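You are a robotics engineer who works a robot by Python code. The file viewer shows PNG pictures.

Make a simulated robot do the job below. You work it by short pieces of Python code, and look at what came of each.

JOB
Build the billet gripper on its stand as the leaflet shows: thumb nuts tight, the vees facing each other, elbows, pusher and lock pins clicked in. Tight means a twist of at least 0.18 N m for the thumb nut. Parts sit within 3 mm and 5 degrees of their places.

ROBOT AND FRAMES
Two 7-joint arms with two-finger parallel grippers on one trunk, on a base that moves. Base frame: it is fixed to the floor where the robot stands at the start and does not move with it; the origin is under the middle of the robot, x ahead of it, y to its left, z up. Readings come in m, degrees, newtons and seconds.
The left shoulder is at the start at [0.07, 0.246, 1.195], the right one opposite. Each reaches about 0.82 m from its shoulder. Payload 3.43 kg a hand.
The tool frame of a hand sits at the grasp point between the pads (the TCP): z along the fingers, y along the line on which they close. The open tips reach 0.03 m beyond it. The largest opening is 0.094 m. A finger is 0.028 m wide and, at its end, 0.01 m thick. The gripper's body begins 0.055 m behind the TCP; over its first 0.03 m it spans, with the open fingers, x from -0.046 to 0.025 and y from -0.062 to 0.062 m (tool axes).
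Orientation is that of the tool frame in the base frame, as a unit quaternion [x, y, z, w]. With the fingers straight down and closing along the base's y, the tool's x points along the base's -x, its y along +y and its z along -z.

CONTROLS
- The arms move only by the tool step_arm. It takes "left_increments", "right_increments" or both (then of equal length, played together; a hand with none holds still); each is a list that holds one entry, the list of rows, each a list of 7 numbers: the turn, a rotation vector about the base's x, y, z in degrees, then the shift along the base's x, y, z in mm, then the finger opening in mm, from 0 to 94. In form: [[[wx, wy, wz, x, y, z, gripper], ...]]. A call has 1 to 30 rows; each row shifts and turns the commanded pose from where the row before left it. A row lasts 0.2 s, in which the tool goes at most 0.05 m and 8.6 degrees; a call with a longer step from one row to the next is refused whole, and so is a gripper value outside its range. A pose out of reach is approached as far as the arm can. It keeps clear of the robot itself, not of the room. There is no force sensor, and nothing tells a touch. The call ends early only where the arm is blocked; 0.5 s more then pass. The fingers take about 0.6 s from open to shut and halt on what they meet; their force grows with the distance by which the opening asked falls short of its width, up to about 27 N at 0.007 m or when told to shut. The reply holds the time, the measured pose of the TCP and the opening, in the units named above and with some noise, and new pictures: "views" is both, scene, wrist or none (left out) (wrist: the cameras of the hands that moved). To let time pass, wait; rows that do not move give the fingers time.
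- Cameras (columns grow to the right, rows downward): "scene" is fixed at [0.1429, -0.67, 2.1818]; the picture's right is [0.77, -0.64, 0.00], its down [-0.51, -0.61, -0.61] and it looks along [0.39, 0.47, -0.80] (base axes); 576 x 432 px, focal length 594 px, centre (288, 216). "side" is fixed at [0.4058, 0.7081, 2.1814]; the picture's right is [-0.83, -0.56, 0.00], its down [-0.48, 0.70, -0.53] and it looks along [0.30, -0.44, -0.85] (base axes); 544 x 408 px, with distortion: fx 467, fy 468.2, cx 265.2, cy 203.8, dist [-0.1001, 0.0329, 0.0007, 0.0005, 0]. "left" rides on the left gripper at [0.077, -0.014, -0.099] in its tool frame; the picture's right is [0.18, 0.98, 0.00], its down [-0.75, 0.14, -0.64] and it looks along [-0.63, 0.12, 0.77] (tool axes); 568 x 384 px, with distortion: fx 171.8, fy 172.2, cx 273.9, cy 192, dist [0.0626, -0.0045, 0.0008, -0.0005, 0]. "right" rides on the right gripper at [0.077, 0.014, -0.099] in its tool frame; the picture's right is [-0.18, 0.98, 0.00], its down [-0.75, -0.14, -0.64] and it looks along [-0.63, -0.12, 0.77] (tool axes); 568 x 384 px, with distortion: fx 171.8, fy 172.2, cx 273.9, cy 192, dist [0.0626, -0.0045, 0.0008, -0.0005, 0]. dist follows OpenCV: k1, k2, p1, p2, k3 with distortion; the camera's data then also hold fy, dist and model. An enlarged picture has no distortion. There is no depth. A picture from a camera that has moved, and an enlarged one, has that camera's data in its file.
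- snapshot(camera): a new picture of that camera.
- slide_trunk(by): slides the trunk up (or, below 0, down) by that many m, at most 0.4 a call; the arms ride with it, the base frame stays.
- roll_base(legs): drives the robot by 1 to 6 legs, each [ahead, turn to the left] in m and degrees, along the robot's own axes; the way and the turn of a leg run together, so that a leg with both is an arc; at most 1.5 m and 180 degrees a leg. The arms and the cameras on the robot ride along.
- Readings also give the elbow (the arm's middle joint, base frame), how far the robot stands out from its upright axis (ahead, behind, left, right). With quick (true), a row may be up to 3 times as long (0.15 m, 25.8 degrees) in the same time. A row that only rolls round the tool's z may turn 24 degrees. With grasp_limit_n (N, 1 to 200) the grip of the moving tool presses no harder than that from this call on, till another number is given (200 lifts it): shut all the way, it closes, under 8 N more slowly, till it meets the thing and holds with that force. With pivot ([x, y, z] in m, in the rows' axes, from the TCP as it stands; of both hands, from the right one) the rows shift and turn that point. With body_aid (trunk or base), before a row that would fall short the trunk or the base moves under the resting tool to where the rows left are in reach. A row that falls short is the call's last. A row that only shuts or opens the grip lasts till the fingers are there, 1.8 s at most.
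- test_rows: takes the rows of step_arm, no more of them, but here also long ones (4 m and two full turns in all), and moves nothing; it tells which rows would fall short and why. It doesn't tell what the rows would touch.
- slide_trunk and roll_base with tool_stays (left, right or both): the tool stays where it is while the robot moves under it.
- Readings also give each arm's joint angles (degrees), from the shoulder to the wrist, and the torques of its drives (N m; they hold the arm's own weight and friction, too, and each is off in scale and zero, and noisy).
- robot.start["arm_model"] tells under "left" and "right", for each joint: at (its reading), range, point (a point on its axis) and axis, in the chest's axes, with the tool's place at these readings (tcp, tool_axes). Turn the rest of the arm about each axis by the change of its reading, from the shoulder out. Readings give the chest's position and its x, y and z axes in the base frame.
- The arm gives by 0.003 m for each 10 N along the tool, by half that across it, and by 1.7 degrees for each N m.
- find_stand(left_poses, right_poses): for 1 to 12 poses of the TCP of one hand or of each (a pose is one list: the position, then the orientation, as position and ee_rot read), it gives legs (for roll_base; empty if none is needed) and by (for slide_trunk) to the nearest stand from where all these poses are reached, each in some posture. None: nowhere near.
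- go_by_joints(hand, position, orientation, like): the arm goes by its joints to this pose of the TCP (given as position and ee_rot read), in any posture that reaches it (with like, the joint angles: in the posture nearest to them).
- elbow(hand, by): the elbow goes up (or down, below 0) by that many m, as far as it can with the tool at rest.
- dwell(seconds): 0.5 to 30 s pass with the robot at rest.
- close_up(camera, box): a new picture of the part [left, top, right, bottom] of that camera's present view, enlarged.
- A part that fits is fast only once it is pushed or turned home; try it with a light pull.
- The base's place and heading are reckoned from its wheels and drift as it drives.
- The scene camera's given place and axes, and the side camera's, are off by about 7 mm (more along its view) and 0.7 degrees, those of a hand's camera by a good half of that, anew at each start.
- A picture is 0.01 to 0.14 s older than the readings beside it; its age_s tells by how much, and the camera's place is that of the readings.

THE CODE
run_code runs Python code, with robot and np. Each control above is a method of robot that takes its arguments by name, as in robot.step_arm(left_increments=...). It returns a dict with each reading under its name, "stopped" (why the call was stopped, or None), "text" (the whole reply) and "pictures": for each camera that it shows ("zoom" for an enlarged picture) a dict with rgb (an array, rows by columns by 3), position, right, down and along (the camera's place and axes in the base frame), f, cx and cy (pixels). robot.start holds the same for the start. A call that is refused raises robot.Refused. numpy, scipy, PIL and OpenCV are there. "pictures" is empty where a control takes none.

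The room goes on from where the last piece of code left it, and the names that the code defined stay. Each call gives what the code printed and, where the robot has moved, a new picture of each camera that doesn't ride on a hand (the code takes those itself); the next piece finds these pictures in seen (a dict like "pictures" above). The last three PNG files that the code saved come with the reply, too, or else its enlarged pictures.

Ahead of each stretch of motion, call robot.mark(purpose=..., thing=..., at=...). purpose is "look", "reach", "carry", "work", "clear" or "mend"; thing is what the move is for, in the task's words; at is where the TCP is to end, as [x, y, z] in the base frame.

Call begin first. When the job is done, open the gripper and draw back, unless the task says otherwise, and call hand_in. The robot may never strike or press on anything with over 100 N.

Request:
begin()

```text
The code runs in /workdir/runs/start0.
clock: 0.0
left_position: [0.4899, 0.2522, 1.1773]
left_ee_rot: [0.0, 1.0, 0.001, 0.0]
left_finger_gap: 0.0942
left_joint angles: [164.3, 17.1, 12.0, 98.5, 3.2, -83.0, 38.7]
left_joint torques: [13.15, -1.79, 3.01, -6.92, -0.06, -0.08, -0.05]
left_elbow: [0.1732, 0.3279, 1.4539]
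right_position: [0.4245, -0.5587, 1.1586]
right_ee_rot: [0.0, 1.0, 0.0, 0.0]
right_finger_gap: 0.0939
right_joint angles: [148.9, 5.2, -51.6, 86.3, 46.6, -84.2, -31.8]
right_joint torques: [14.21, -7.31, -3.25, -8.38, 0.06, -0.1, 0.07]
right_elbow: [0.2345, -0.2926, 1.4312]
trunk travel left (down, up): [-0.775, 0.065]
robot x, y, heading: [-0.0, 0.0001, 0.2]
stands out: [0.549, 0.272, 0.391, 0.621]
chest position: [0.0007, 0.0008, 1.195]
chest axes: [[1.0, 0.0, -0.0001], [0.0, 1.0, 0.0001], [0.0001, -0.0001, 1.0]]
at 0 s; pictures: scene, side
```

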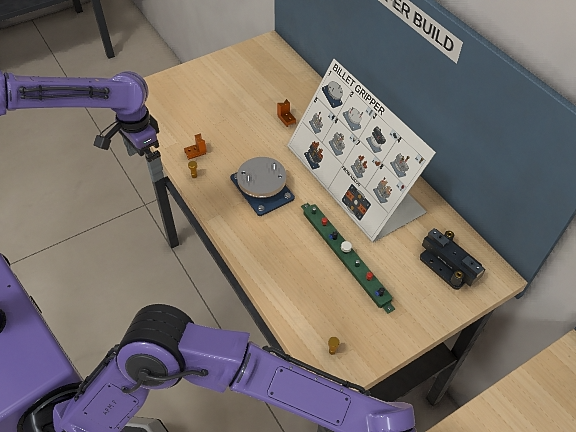

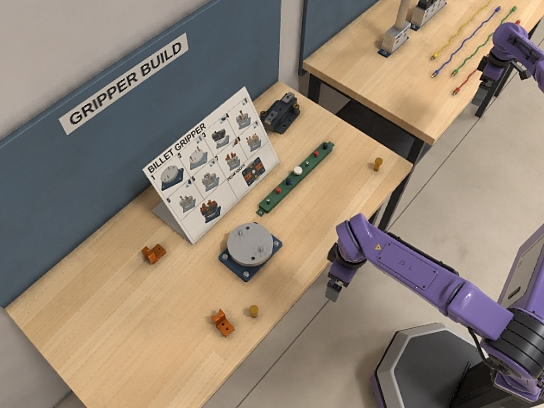

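```python
import numpy as np, cv2, json
from PIL import Image
print(robot.start.keys())
print({k:(v if k!='rgb' else v.shape) for k,v in robot.start['pictures']['scene'].items()})
print({k:(v if k!='rgb' else v.shape) for k,v in robot.start['pictures']['side'].items()})
print(robot.start['arm_model'])
r=robot.close_up(camera='scene', box=[280,50,440,250])
print(r['text'])
z=r['pictures']['zoom']
print({k:(v if k!='rgb' else v.shape) for k,v in z.items()})
```

```text
dict_keys(['stopped', 'text', 'clock', 'left_position', 'left_ee_rot', 'left_finger_gap', 'left_joint angles', 'left_joint torques', 'left_elbow', 'right_position', 'right_ee_rot', 'right_finger_gap', 'right_joint angles', 'right_joint torques', 'right_elbow', 'trunk travel left (down, up)', 'robot x, y, heading', 'stands out', 'chest position', 'chest axes', 'pictures', 'arm_model'])
{'position': array([ 0.1429, -0.67  ,  2.1818]), 'right': array([ 0.7673, -0.6413,  0.    ]), 'down': array([-0.5099, -0.6101, -0.6064]), 'along': array([ 0.3889,  0.4653, -0.7951]), 'f': 593.5, 'cx': 288.0, 'cy': 216.0, 'age_s': 0.038, 'rgb': (432, 576, 3)}
{'position': array([0.4058, 0.7081, 2.1814]), 'right': array([-0.8281, -0.5605,  0.    ]), 'down': array([-0.4752,  0.702 , -0.5305]), 'along': array([ 0.2973, -0.4393, -0.8477]), 'f': 467.0, 'cx': 265.2, 'cy': 203.8, 'fy': 468.2, 'dist': array([-0.1001,  0.0329,  0.0007,  0.0005,  0.    ]), 'model': 'radial', 'age_s': 0.049, 'rgb': (408, 544, 3)}
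{'left': {'at': [164.27, 17.06, 11.98, 98.54, 3.15, -83.04, 38.67], 'range': [[-66.0, 170.0], [-23.0, 147.0], [-147.0, 147.0], [2.0, 144.0], [-164.0, 164.0], [-164.0, 164.0], [-172.0, 172.0]], 'point': [[0.0698, 0.1772, 0.0001], [0.0698, 0.2464, 0.0001], [0.0923, 0.2719, 0.08], [0.1733, 0.3255, 0.2604], [0.2824, 0.3075, 0.25], [0.4891, 0.253, 0.1725], [0.4892, 0.253, 0.1175]], 'axis': [[0.0, -1.0, 0.0001], [-0.9626, 0.0, 0.271], [-0.2591, -0.2935, -0.9202], [0.122, 0.9351, -0.3326], [-0.909, 0.2398, 0.3408], [-0.5412, -0.6762, 0.4999], [-0.0004, -0.0001, 1.0]], 'slides': [False, False, False, False, False, False, False], 'tcp': [0.4892, 0.253, -0.0175], 'tool_axes': [[-1.0, 0.0, -0.0004], [0.0, 1.0, 0.0001], [0.0004, 0.0001, -1.0]]}, 'right': {'at': [148.86, 5.16, -51.65, 86.33, 46.55, -84.2, -31.83], 'range': [[-66.0, 170.0], [-23.0, 147.0], [-147.0, 147.0], [2.0, 144.0], [-164.0, 164.0], [-164.0, 164.0], [-172.0, 172.0]], 'point': [[0.0698, -0.177, 0.0001], [0.0698, -0.2462, 0.0001], [0.1146, -0.254, 0.0741], [0.2336, -0.2954, 0.2356], [0.3043, -0.3806, 0.2267], [0.424, -0.5592, 0.1526], [0.424, -0.5592, 0.0976]], 'axis': [[0.0, -1.0, 0.0001], [0.856, 0.0, -0.517], [0.5149, -0.0899, 0.8525], [0.7002, 0.6179, -0.3577], [0.5266, -0.7852, -0.3257], [-0.4567, -0.7358, -0.5001], [0.0002, -0.0002, -1.0]], 'slides': [False, False, False, False, False, False, False], 'tcp': [0.4241, -0.5592, -0.0374], 'tool_axes': [[-1.0, 0.0001, -0.0002], [0.0001, 1.0, -0.0002], [0.0002, -0.0002, -1.0]]}}
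2.16 times; it has an f, cx and cy of its own
{'position': array([ 0.1429, -0.67  ,  2.1818]), 'right': array([ 0.7673, -0.6413,  0.    ]), 'down': array([-0.5099, -0.6101, -0.6064]), 'along': array([ 0.3889,  0.4653, -0.7951]), 'f': 1281.9, 'cx': 132.5, 'cy': 358.6, 'age_s': 0.038, 'rgb': (432, 576, 3)}
at 0 s; pictures: 002_zoom.png
```

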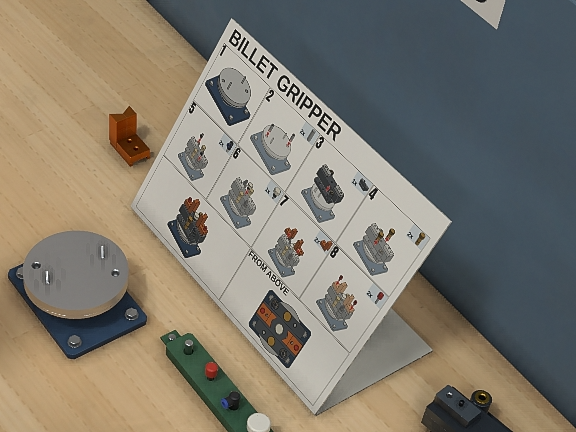

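```python
import os
def zoom(cam, box):
    r=robot.close_up(camera=cam, box=box)
    return r['pictures']['zoom']
def proj(p,P):
    P=np.asarray(P,float)
    d=P-p['position']
    x=d@p['right'];y=d@p['down'];zz=d@p['along']
    x=x/zz;y=y/zz
    if 'dist' in p and p.get('dist') is not None:
        k1,k2,p1,p2,k3=p['dist']
        r2=x*x+y*y
        s=1+k1*r2+k2*r2*r2+k3*r2**3
        x,y=x*s+2*p1*x*y+p2*(r2+2*x*x), y*s+p1*(r2+2*y*y)+2*p2*x*y
    return np.stack([p['f']*x+p['cx'], p.get('fy',p['f'])*y+p['cy']],-1)
def ray(p,u,v):
    x=(u-p['cx'])/p['f'];y=(v-p['cy'])/p.get('fy',p['f'])
    if p.get('dist') is not None:
        k1,k2,p1,p2,k3=p['dist']
        x0,y0=x,y
        for i in range(50):
            r2=x*x+y*y
            s=1+k1*r2+k2*r2*r2+k3*r2**3
            x=(x0-(2*p1*x*y+p2*(r2+2*x*x)))/s
            y=(y0-(p1*(r2+2*y*y)+2*p2*x*y))/s
    d=p['right']*x+p['down']*y+p['along']
    return p['position'].copy(), d/np.linalg.norm(d)
def onz(p,u,v,z):
    o,d=ray(p,u,v); return o+d*(z-o[2])/d[2]
def tri(*obs):
    A=np.zeros((3,3));b=np.zeros(3);rs=[]
    for p,u,v in obs:
        o,d=ray(p,u,v);M=np.eye(3)-np.outer(d,d);A+=M;b+=M@o;rs.append((o,M))
    X=np.linalg.solve(A,b)
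    return X,[float(np.linalg.norm(M@(X-o))) for o,M in rs]
S0=robot.start['pictures']['scene'];D0=robot.start['pictures']['side']
# leaflet corners
cs=[(334.5,58.5),(435.5,153),(373.5,241),(288,146.5)]
cd=[(142,168),(245,86),(278,158),(193,244)]
LC=[]
for a,b in zip(cs,cd):
    X,e=tri((S0,*a),(D0,*b));LC.append(X);print(X,e)
tiles=[]
for l in range(280,440,64):
    for t in range(50,245,48):
        tiles.append(zoom('scene',[l,t,l+96,t+72]))
print(tiles[0]['f'])
def rectify(tiles,C,W,H):
    u,v=np.meshgrid(np.linspace(-0.02,1.02,W),np.linspace(-0.02,1.02,H))
    P=(C[0][None,None]*((1-u)*(1-v))[...,None]+C[1]*(u*(1-v))[...,None]+C[2]*(u*v)[...,None]+C[3]*((1-u)*v)[...,None])
    acc=np.zeros((H,W,3));wt=np.zeros((H,W))
    for t in tiles:
        q=proj(t,P).astype(np.float32)
        h,w=t['rgb'].shape[:2]
        m=(q[...,0]>2)&(q[...,0]<w-3)&(q[...,1]>2)&(q[...,1]<h-3)
        im=cv2.remap(t['rgb'],q[...,0],q[...,1],cv2.INTER_CUBIC)
        acc+=im*m[...,None];wt+=m
    return (acc/np.maximum(wt,1)[...,None]).astype(np.uint8)
im=rectify(tiles,LC,1600,1150)
Image.fromarray(im).save('leaf.png')
```

```text
[1.10391854 0.27138614 1.15073142] [0.008196260968540297, 0.008196260968539884]
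[ 1.05171105 -0.14412118  1.14844305] [0.00965154638897302, 0.009651546388973108]
[ 0.90630807 -0.12739704  0.90098406] [0.015250684518674838, 0.015250684518675272]
[0.95285429 0.28875513 0.89027969] [0.008470489161954723, 0.00847048916195463]
3560.7
at 0 s; pictures: leaf.png
```

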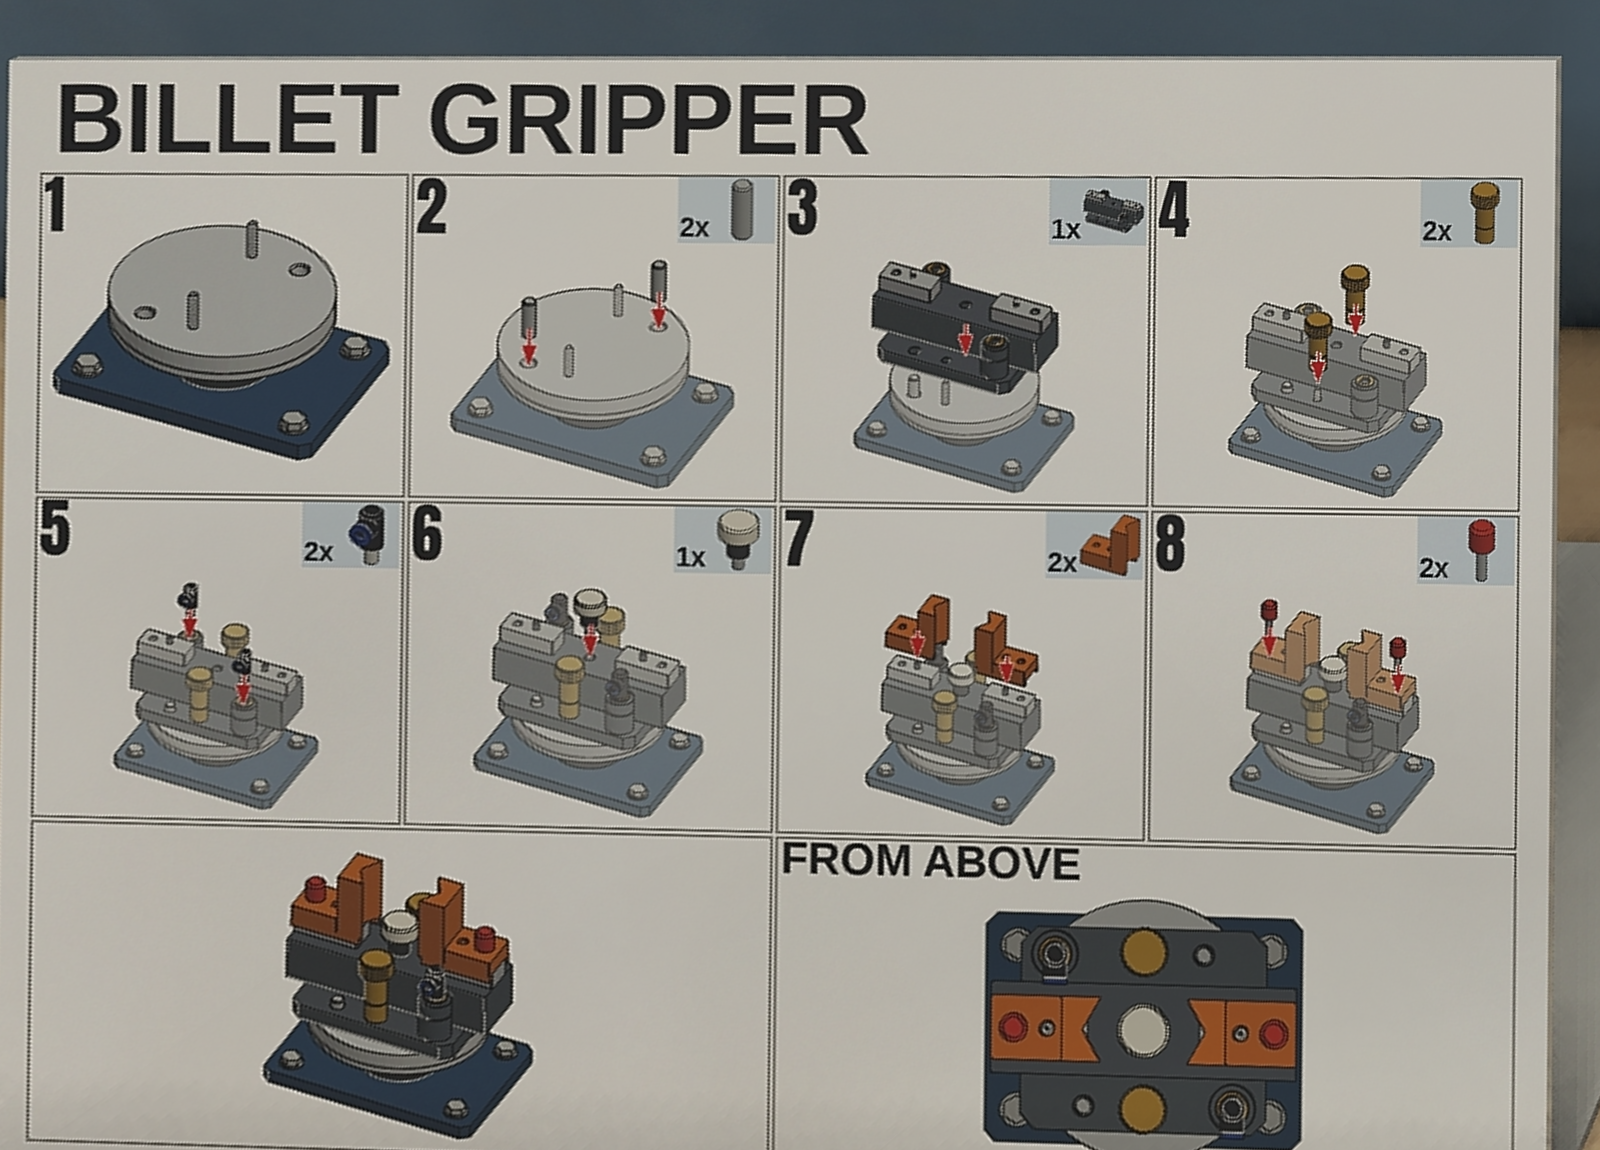

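```python
def rect2(tiles,C,u0,u1,v0,v1,W,H):
    def bl(u,v): return C[0]*(1-u)*(1-v)+C[1]*u*(1-v)+C[2]*u*v+C[3]*(1-u)*v
    return rectify(tiles,[bl(u0,v0),bl(u1,v0),bl(u1,v1),bl(u0,v1)],W,H)
Image.fromarray(rect2(tiles,LC,0.1,0.9,0.7,1.08,1800,620)).save('l1.png')
Image.fromarray(rect2(tiles,LC,0.5,1.0,0.12,0.44,1700,800)).save('l2.png')
Image.fromarray(rect2(tiles,LC,0.0,0.5,0.42,0.74,1700,800)).save('l3.png')
```

```text
at 0 s; pictures: l1.png, l2.png, l3.png
```

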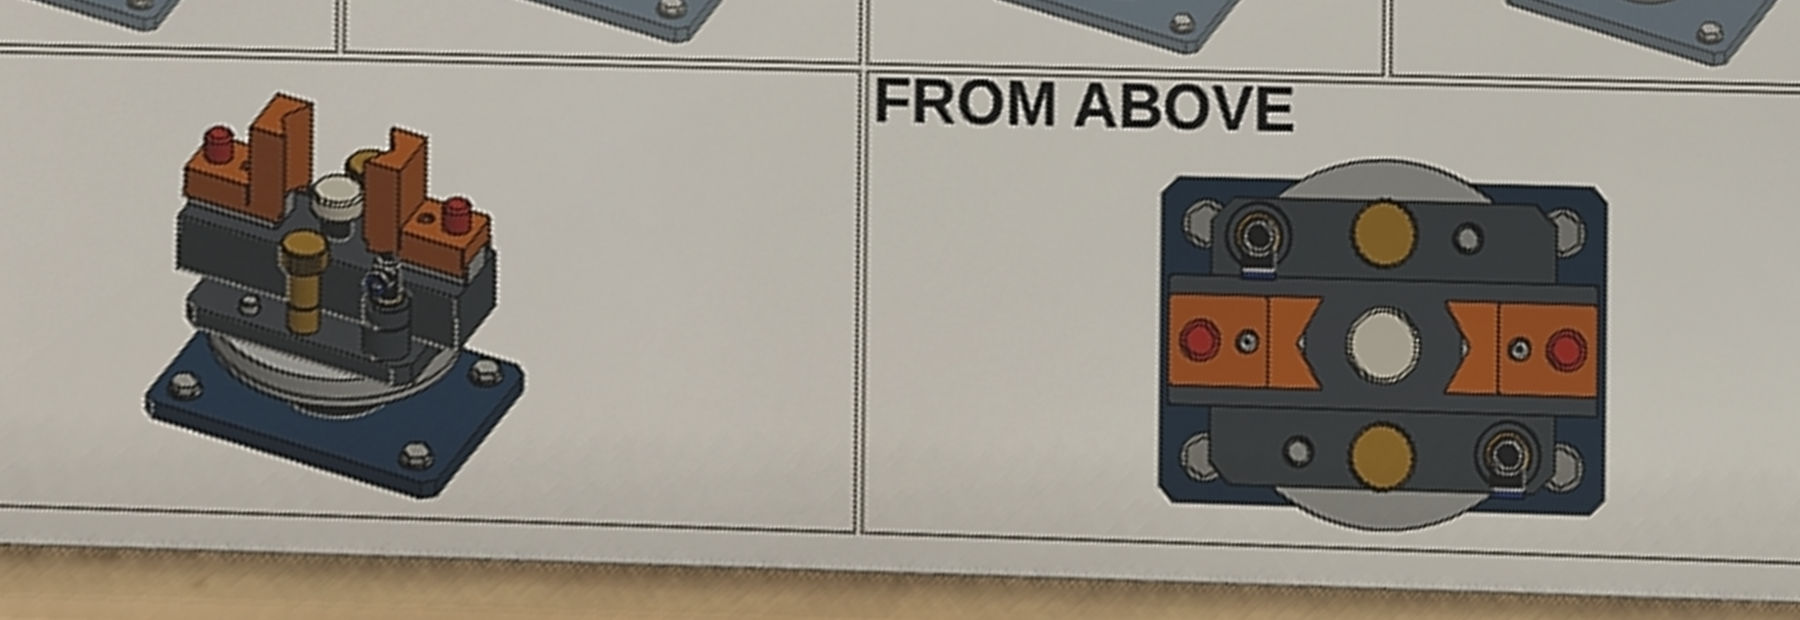

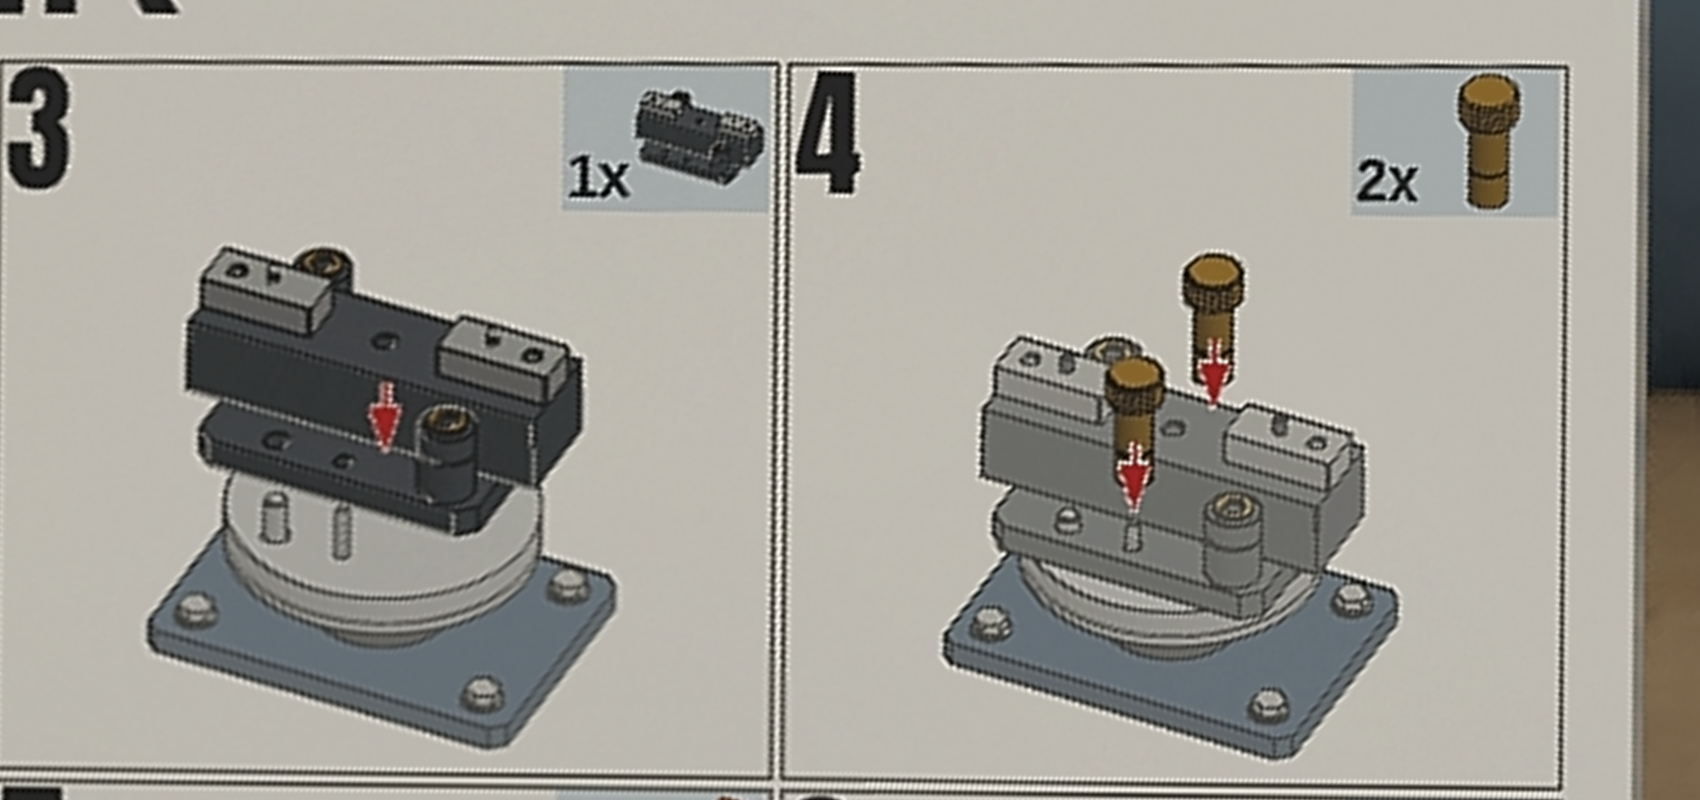

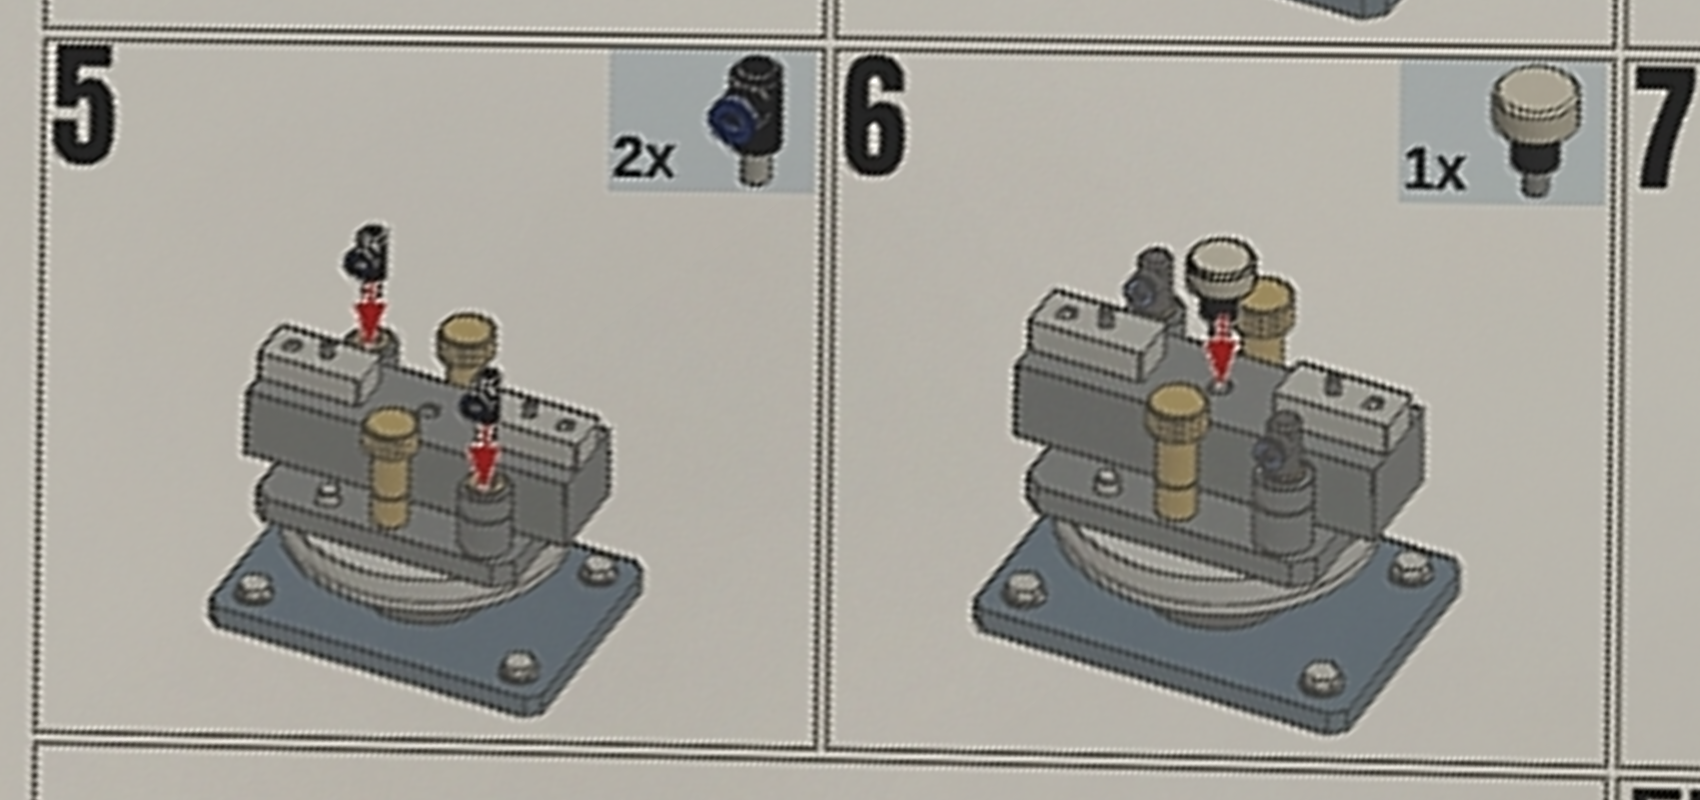

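```python
def grid(ims,cols):
    h=max(i.shape[0] for i in ims);w=max(i.shape[1] for i in ims)
    rows=(len(ims)+cols-1)//cols
    G=np.zeros((rows*h,cols*w,3),np.uint8)
    for k,i in enumerate(ims):
        G[(k//cols)*h:(k//cols)*h+i.shape[0],(k%cols)*w:(k%cols)*w+i.shape[1]]=i
    return G
def zc(cam,u,v,k=6):
    W,H={'scene':(576,432),'side':(544,408),'left':(568,384),'right':(568,384)}[cam]
    w=W/k;h=H/k
    l=min(max(u-w/2,0),W-w);t=min(max(v-h/2,0),H-h)
    return zoom(cam,[float(l),float(t),float(l+w),float(t+h)])
def up(im,k): return cv2.resize(im,None,fx=k,fy=k,interpolation=cv2.INTER_CUBIC)
def save(im,n): Image.fromarray(im).save(n)
Z={}
Z['s_stand']=zc('scene',262,184);Z['s_body']=zc('scene',452,258);Z['s_rack1']=zc('scene',328,230);Z['s_rack2']=zc('scene',370,280)
Z['s_jaw1']=zc('scene',196,156);Z['s_jaw2']=zc('scene',286,112);Z['s_nut2']=zc('scene',334,346)
Z['d_stand']=zc('side',250,250);Z['d_body']=zc('side',281,112);Z['d_rack1']=zc('side',280,190);Z['d_rack2']=zc('side',312,162)
Z['d_jaw1']=zc('side',235,318);Z['d_jaw2']=zc('side',153,254);Z['d_nut2']=zc('side',378,163)
save(grid([Z[k]['rgb'] for k in ['s_stand','s_body','s_rack1','s_rack2','s_jaw1','s_jaw2']],3),'a.png')
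save(grid([Z[k]['rgb'] for k in ['d_stand','d_body','d_rack1','d_rack2','d_jaw1','d_jaw2']],3),'b.png')
save(grid([Z[k]['rgb'] for k in ['s_nut2','d_nut2']],2),'c.png')
```

```text
at 0 s; pictures: a.png, b.png, c.png
```

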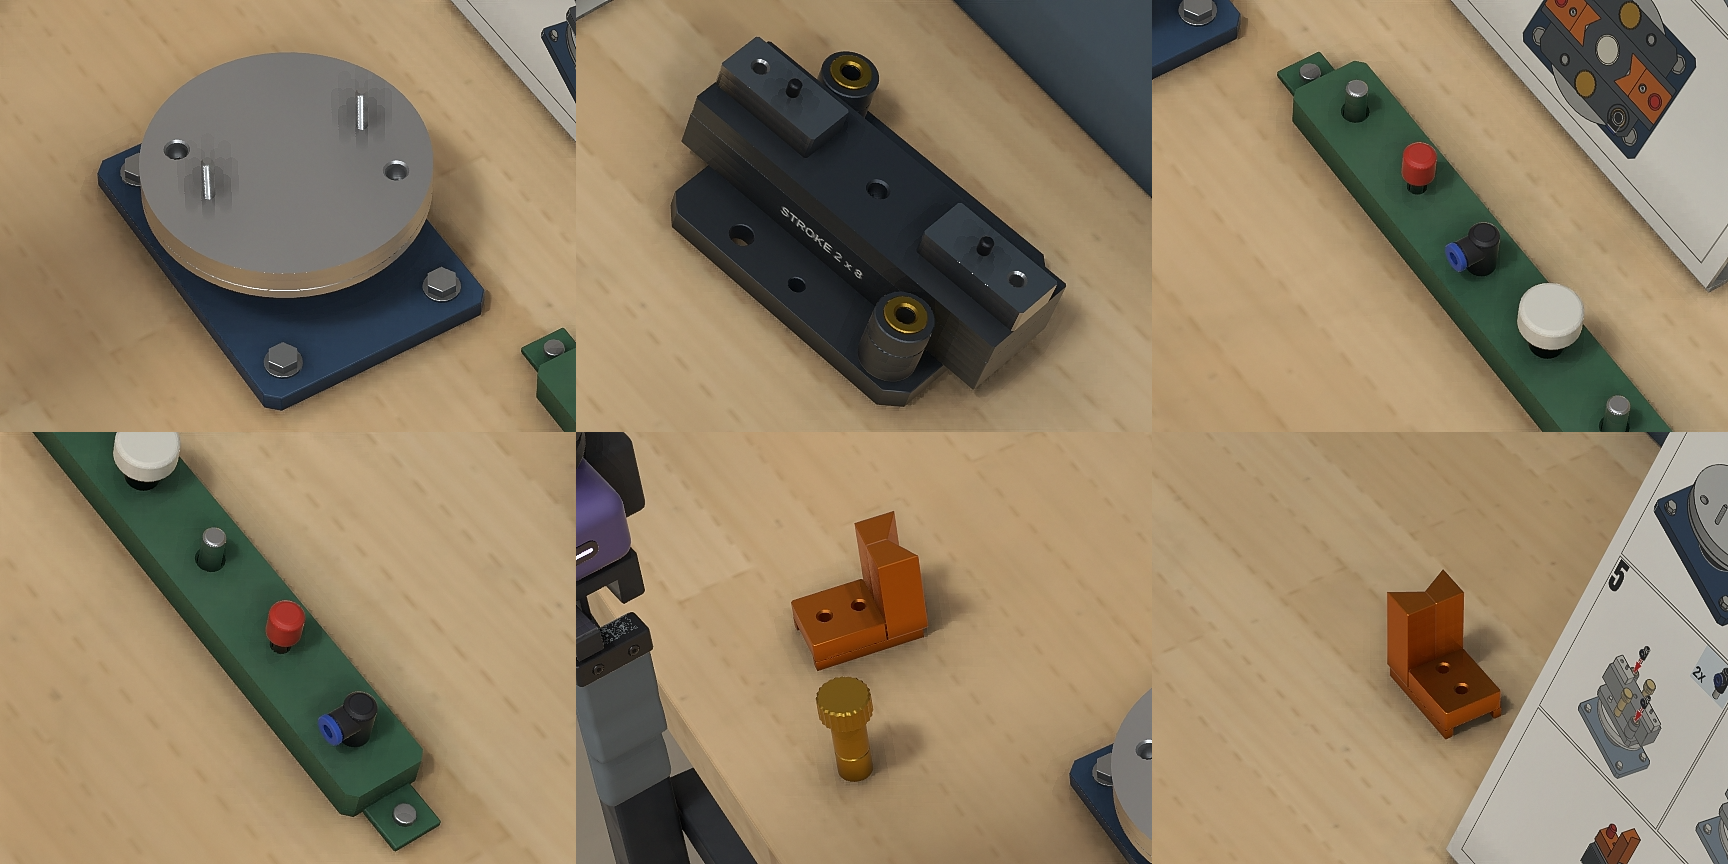

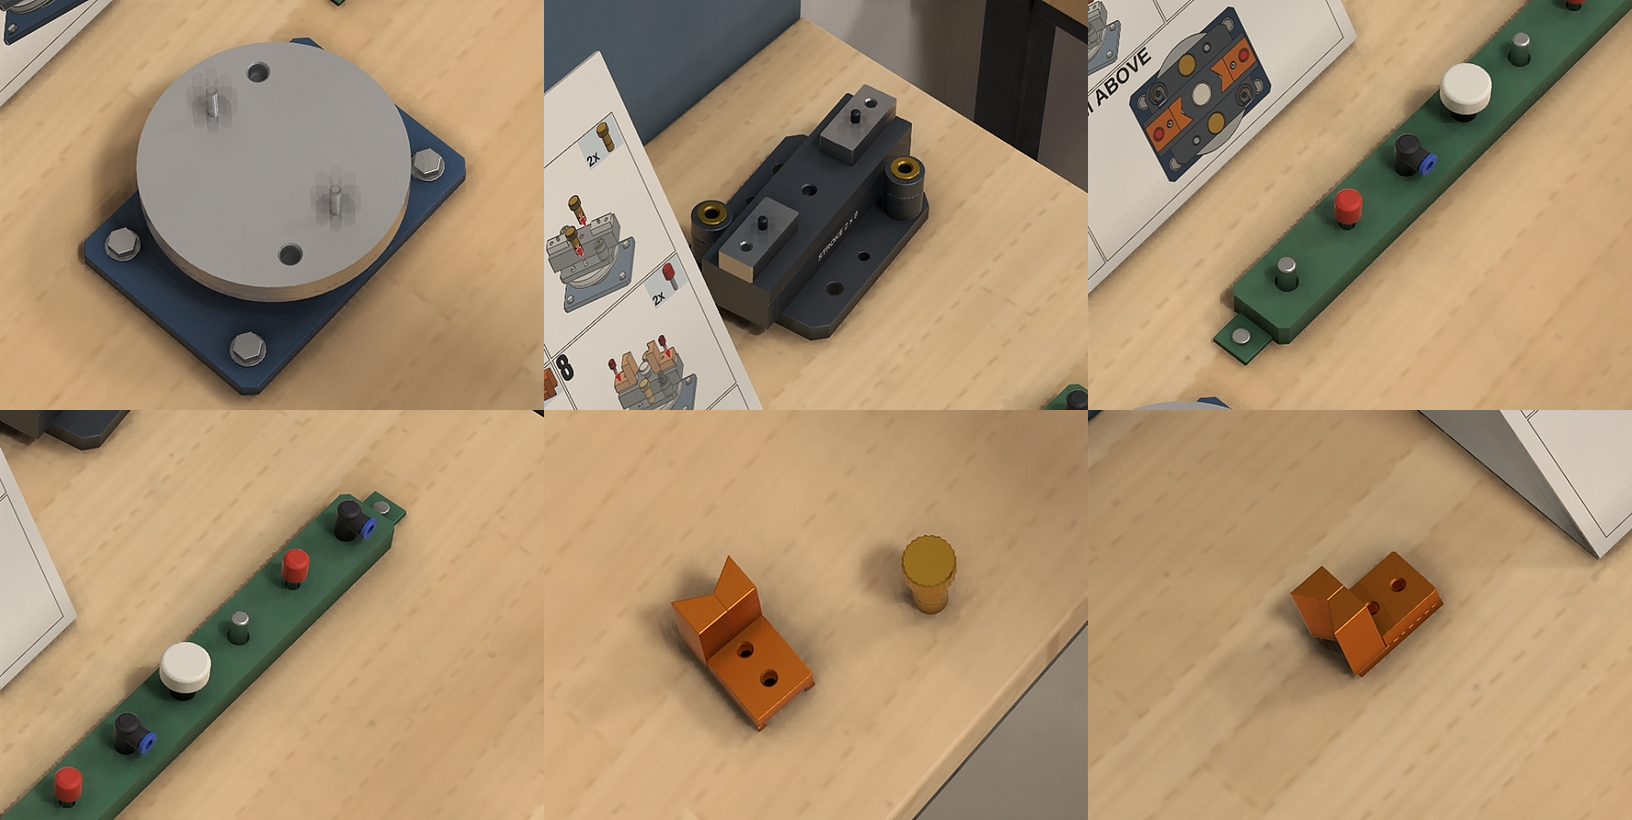

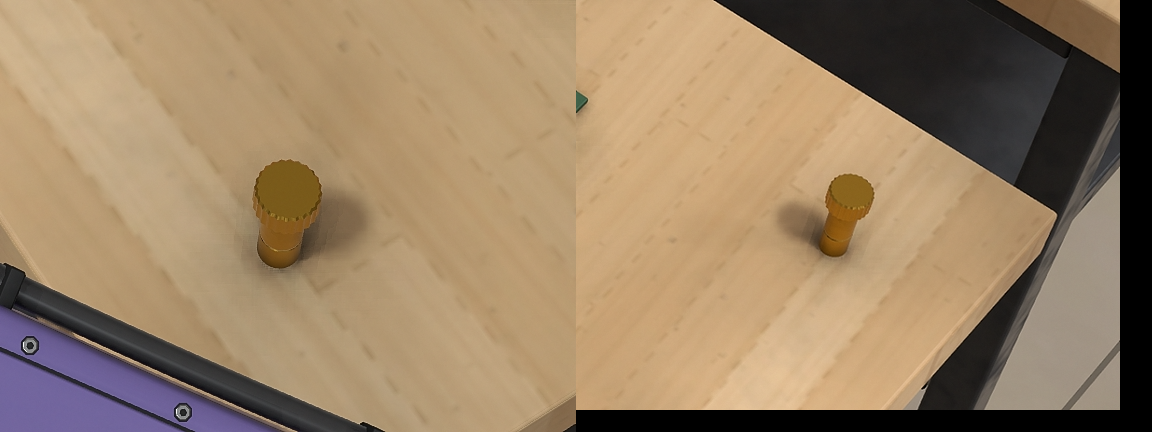

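```python
rl=robot.snapshot(camera='left');rr=robot.snapshot(camera='right')
print(rl['text']);print(rl.keys())
L0=rl['pictures']['left'];R0=rr['pictures']['right']
print({k:(v if k!='rgb' else v.shape) for k,v in L0.items()})
print({k:(v if k!='rgb' else v.shape) for k,v in R0.items()})
save(up(L0['rgb'],2.5),'a.png');save(up(R0['rgb'],2.5),'b.png')
import time
```

```text
taken
dict_keys(['stopped', 'text', 'taken', 'pictures'])
{'position': array([0.4111, 0.2384, 1.2771]), 'right': array([-1.837e-01,  9.830e-01,  8.000e-04]), 'down': array([0.7534, 0.1403, 0.6423]), 'along': array([ 0.6313,  0.1187, -0.7664]), 'f': 171.8, 'cx': 273.9, 'cy': 192.0, 'fy': 172.2, 'dist': array([ 0.0626, -0.0045,  0.0008, -0.0005,  0.    ]), 'model': 'radial', 'age_s': 0.035, 'rgb': (384, 568, 3)}
{'position': array([ 0.3467, -0.5451,  1.2567]), 'right': array([1.850e-01, 9.827e-01, 6.000e-04]), 'down': array([ 0.7541, -0.1423,  0.6412]), 'along': array([ 0.6302, -0.1182, -0.7674]), 'f': 171.8, 'cx': 273.9, 'cy': 192.0, 'fy': 172.2, 'dist': array([ 0.0626, -0.0045,  0.0008, -0.0005,  0.    ]), 'model': 'radial', 'age_s': 0.02, 'rgb': (384, 568, 3)}
at 0 s; pictures: a.png, b.png
```

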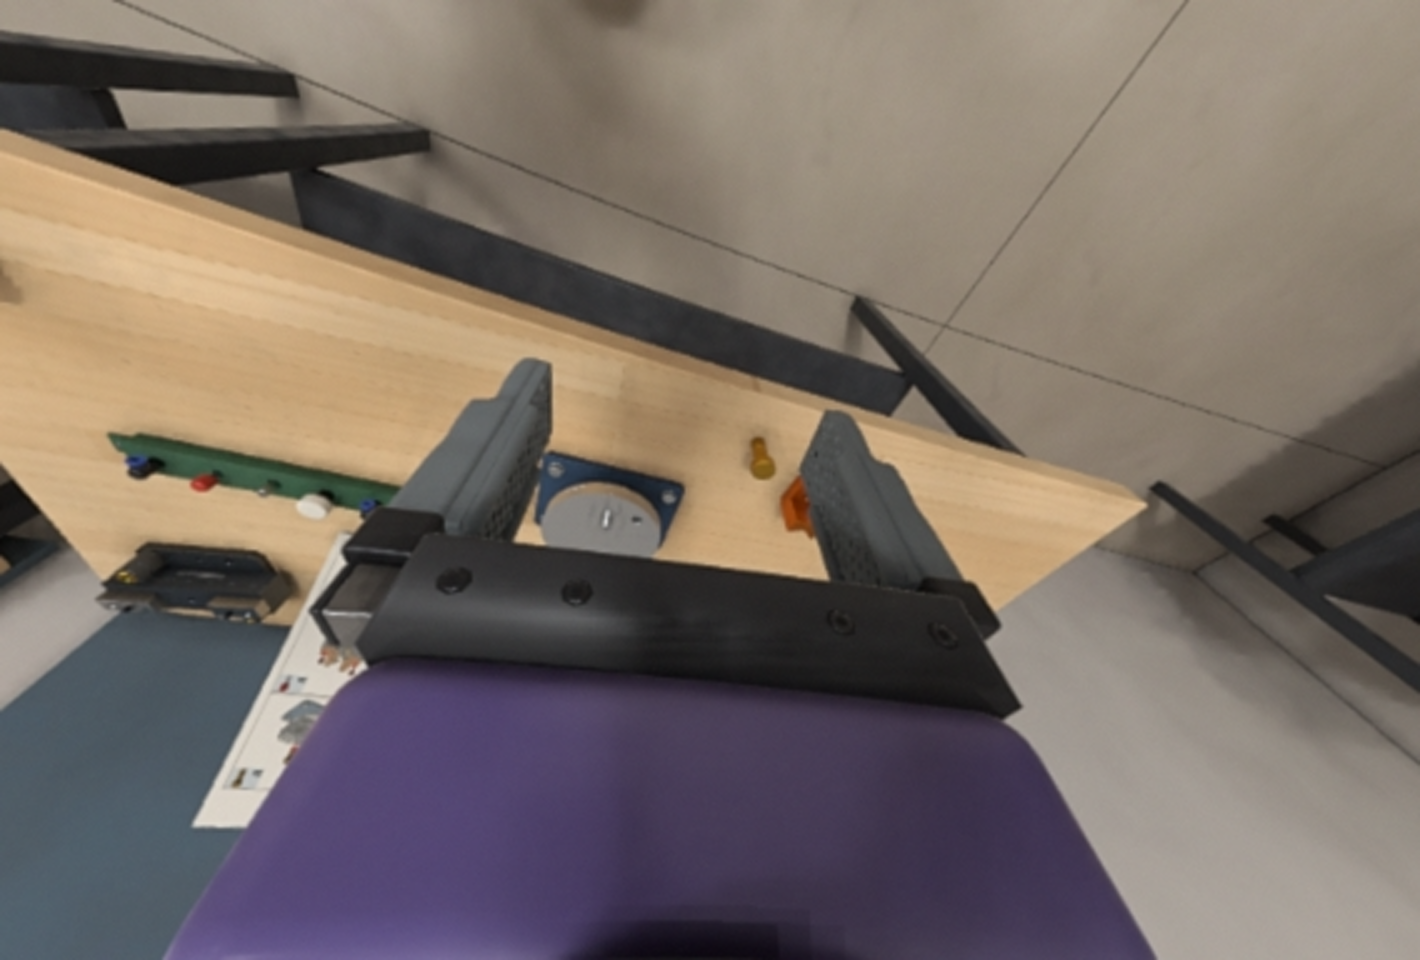

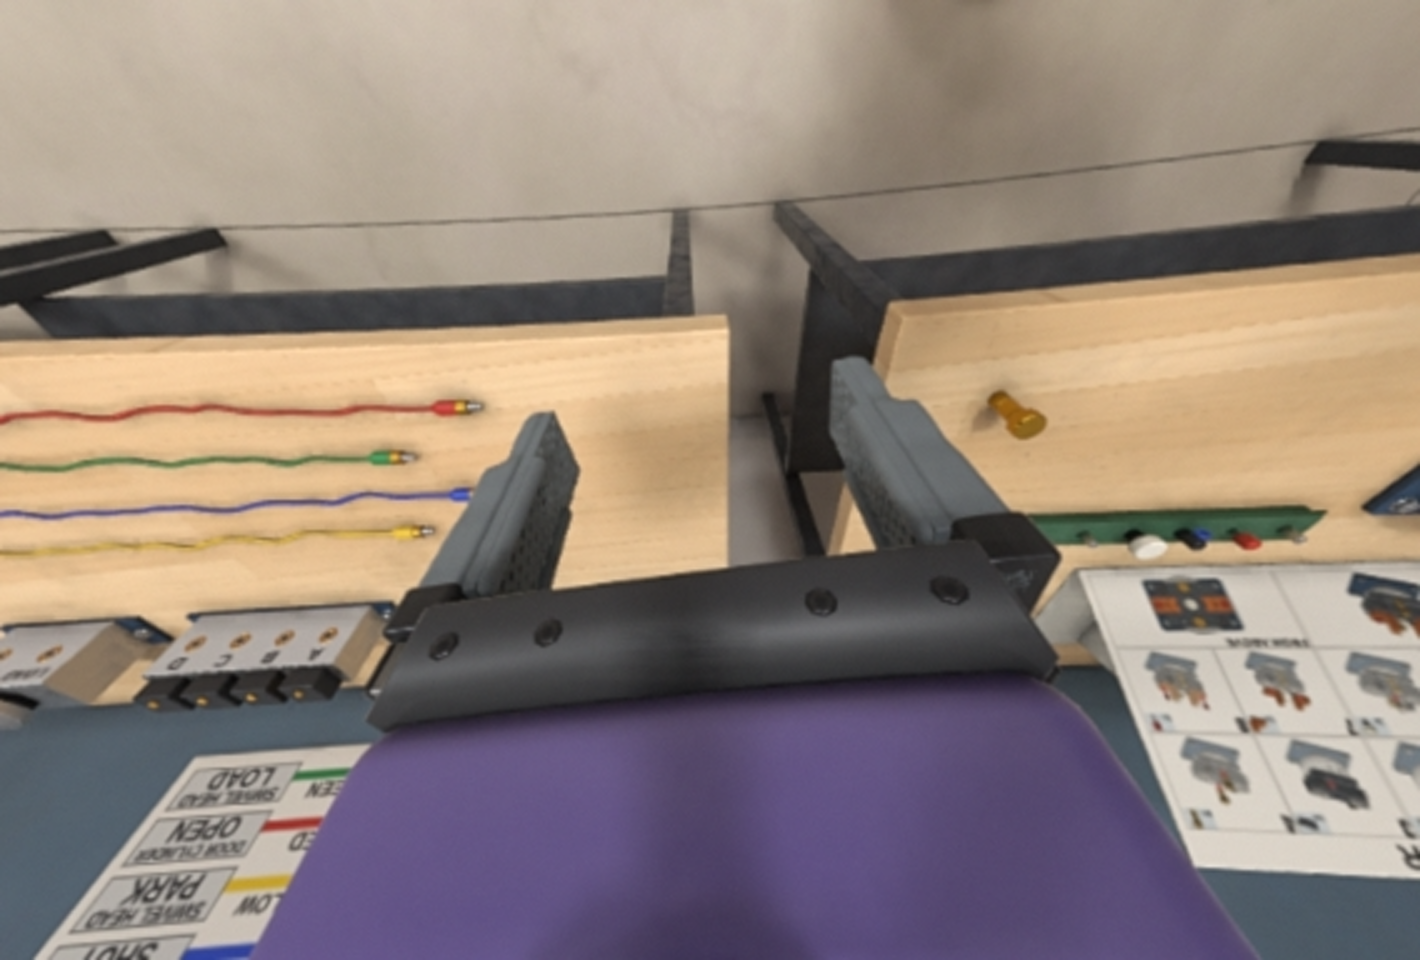

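```python
for i in range(5):
    r=robot.snapshot(camera='left');p=r['pictures']['left'];print(p['position'],p['along'],r['taken'])
for i in range(3):
    p=zc('left',240,205);print(p['position'],p['along'],p['right'],p['f'],p['cx'],p['cy'],p['rgb'].shape)
Z['l0_stand']=zc('left',243,205);Z['l0_rack1']=zc('left',130,200);Z['l0_rack2']=zc('left',75,190);Z['l0_body']=zc('left',80,232);Z['l0_nut']=zc('left',315,190)
Z['r0_nut']=zc('right',408,166);Z['r0_rack']=zc('right',480,214)
save(grid([Z[k]['rgb'] for k in ['l0_stand','l0_rack1','l0_rack2','l0_body','l0_nut','r0_nut','r0_rack']],3),'a.png')
```

```text
[0.4111 0.2384 1.2771] [ 0.6313  0.1187 -0.7664] 
[0.4111 0.2384 1.2771] [ 0.6313  0.1187 -0.7664] 
[0.4111 0.2384 1.2771] [ 0.6313  0.1187 -0.7664] 
[0.4111 0.2384 1.2771] [ 0.6313  0.1187 -0.7664] 
[0.4111 0.2384 1.2771] [ 0.6313  0.1187 -0.7664] 
[0.4111 0.2384 1.2771] [ 0.6313  0.1187 -0.7664] [-1.837e-01  9.830e-01  8.000e-04] 1033.5 484.4 114.0 (383, 568, 3)
[0.4111 0.2384 1.2771] [ 0.6313  0.1187 -0.7664] [-1.837e-01  9.830e-01  8.000e-04] 1033.5 484.4 114.0 (383, 568, 3)
[0.4111 0.2384 1.2771] [ 0.6313  0.1187 -0.7664] [-1.837e-01  9.830e-01  8.000e-04] 1033.5 484.4 114.0 (383, 568, 3)
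at 0 s; pictures: a.png
```

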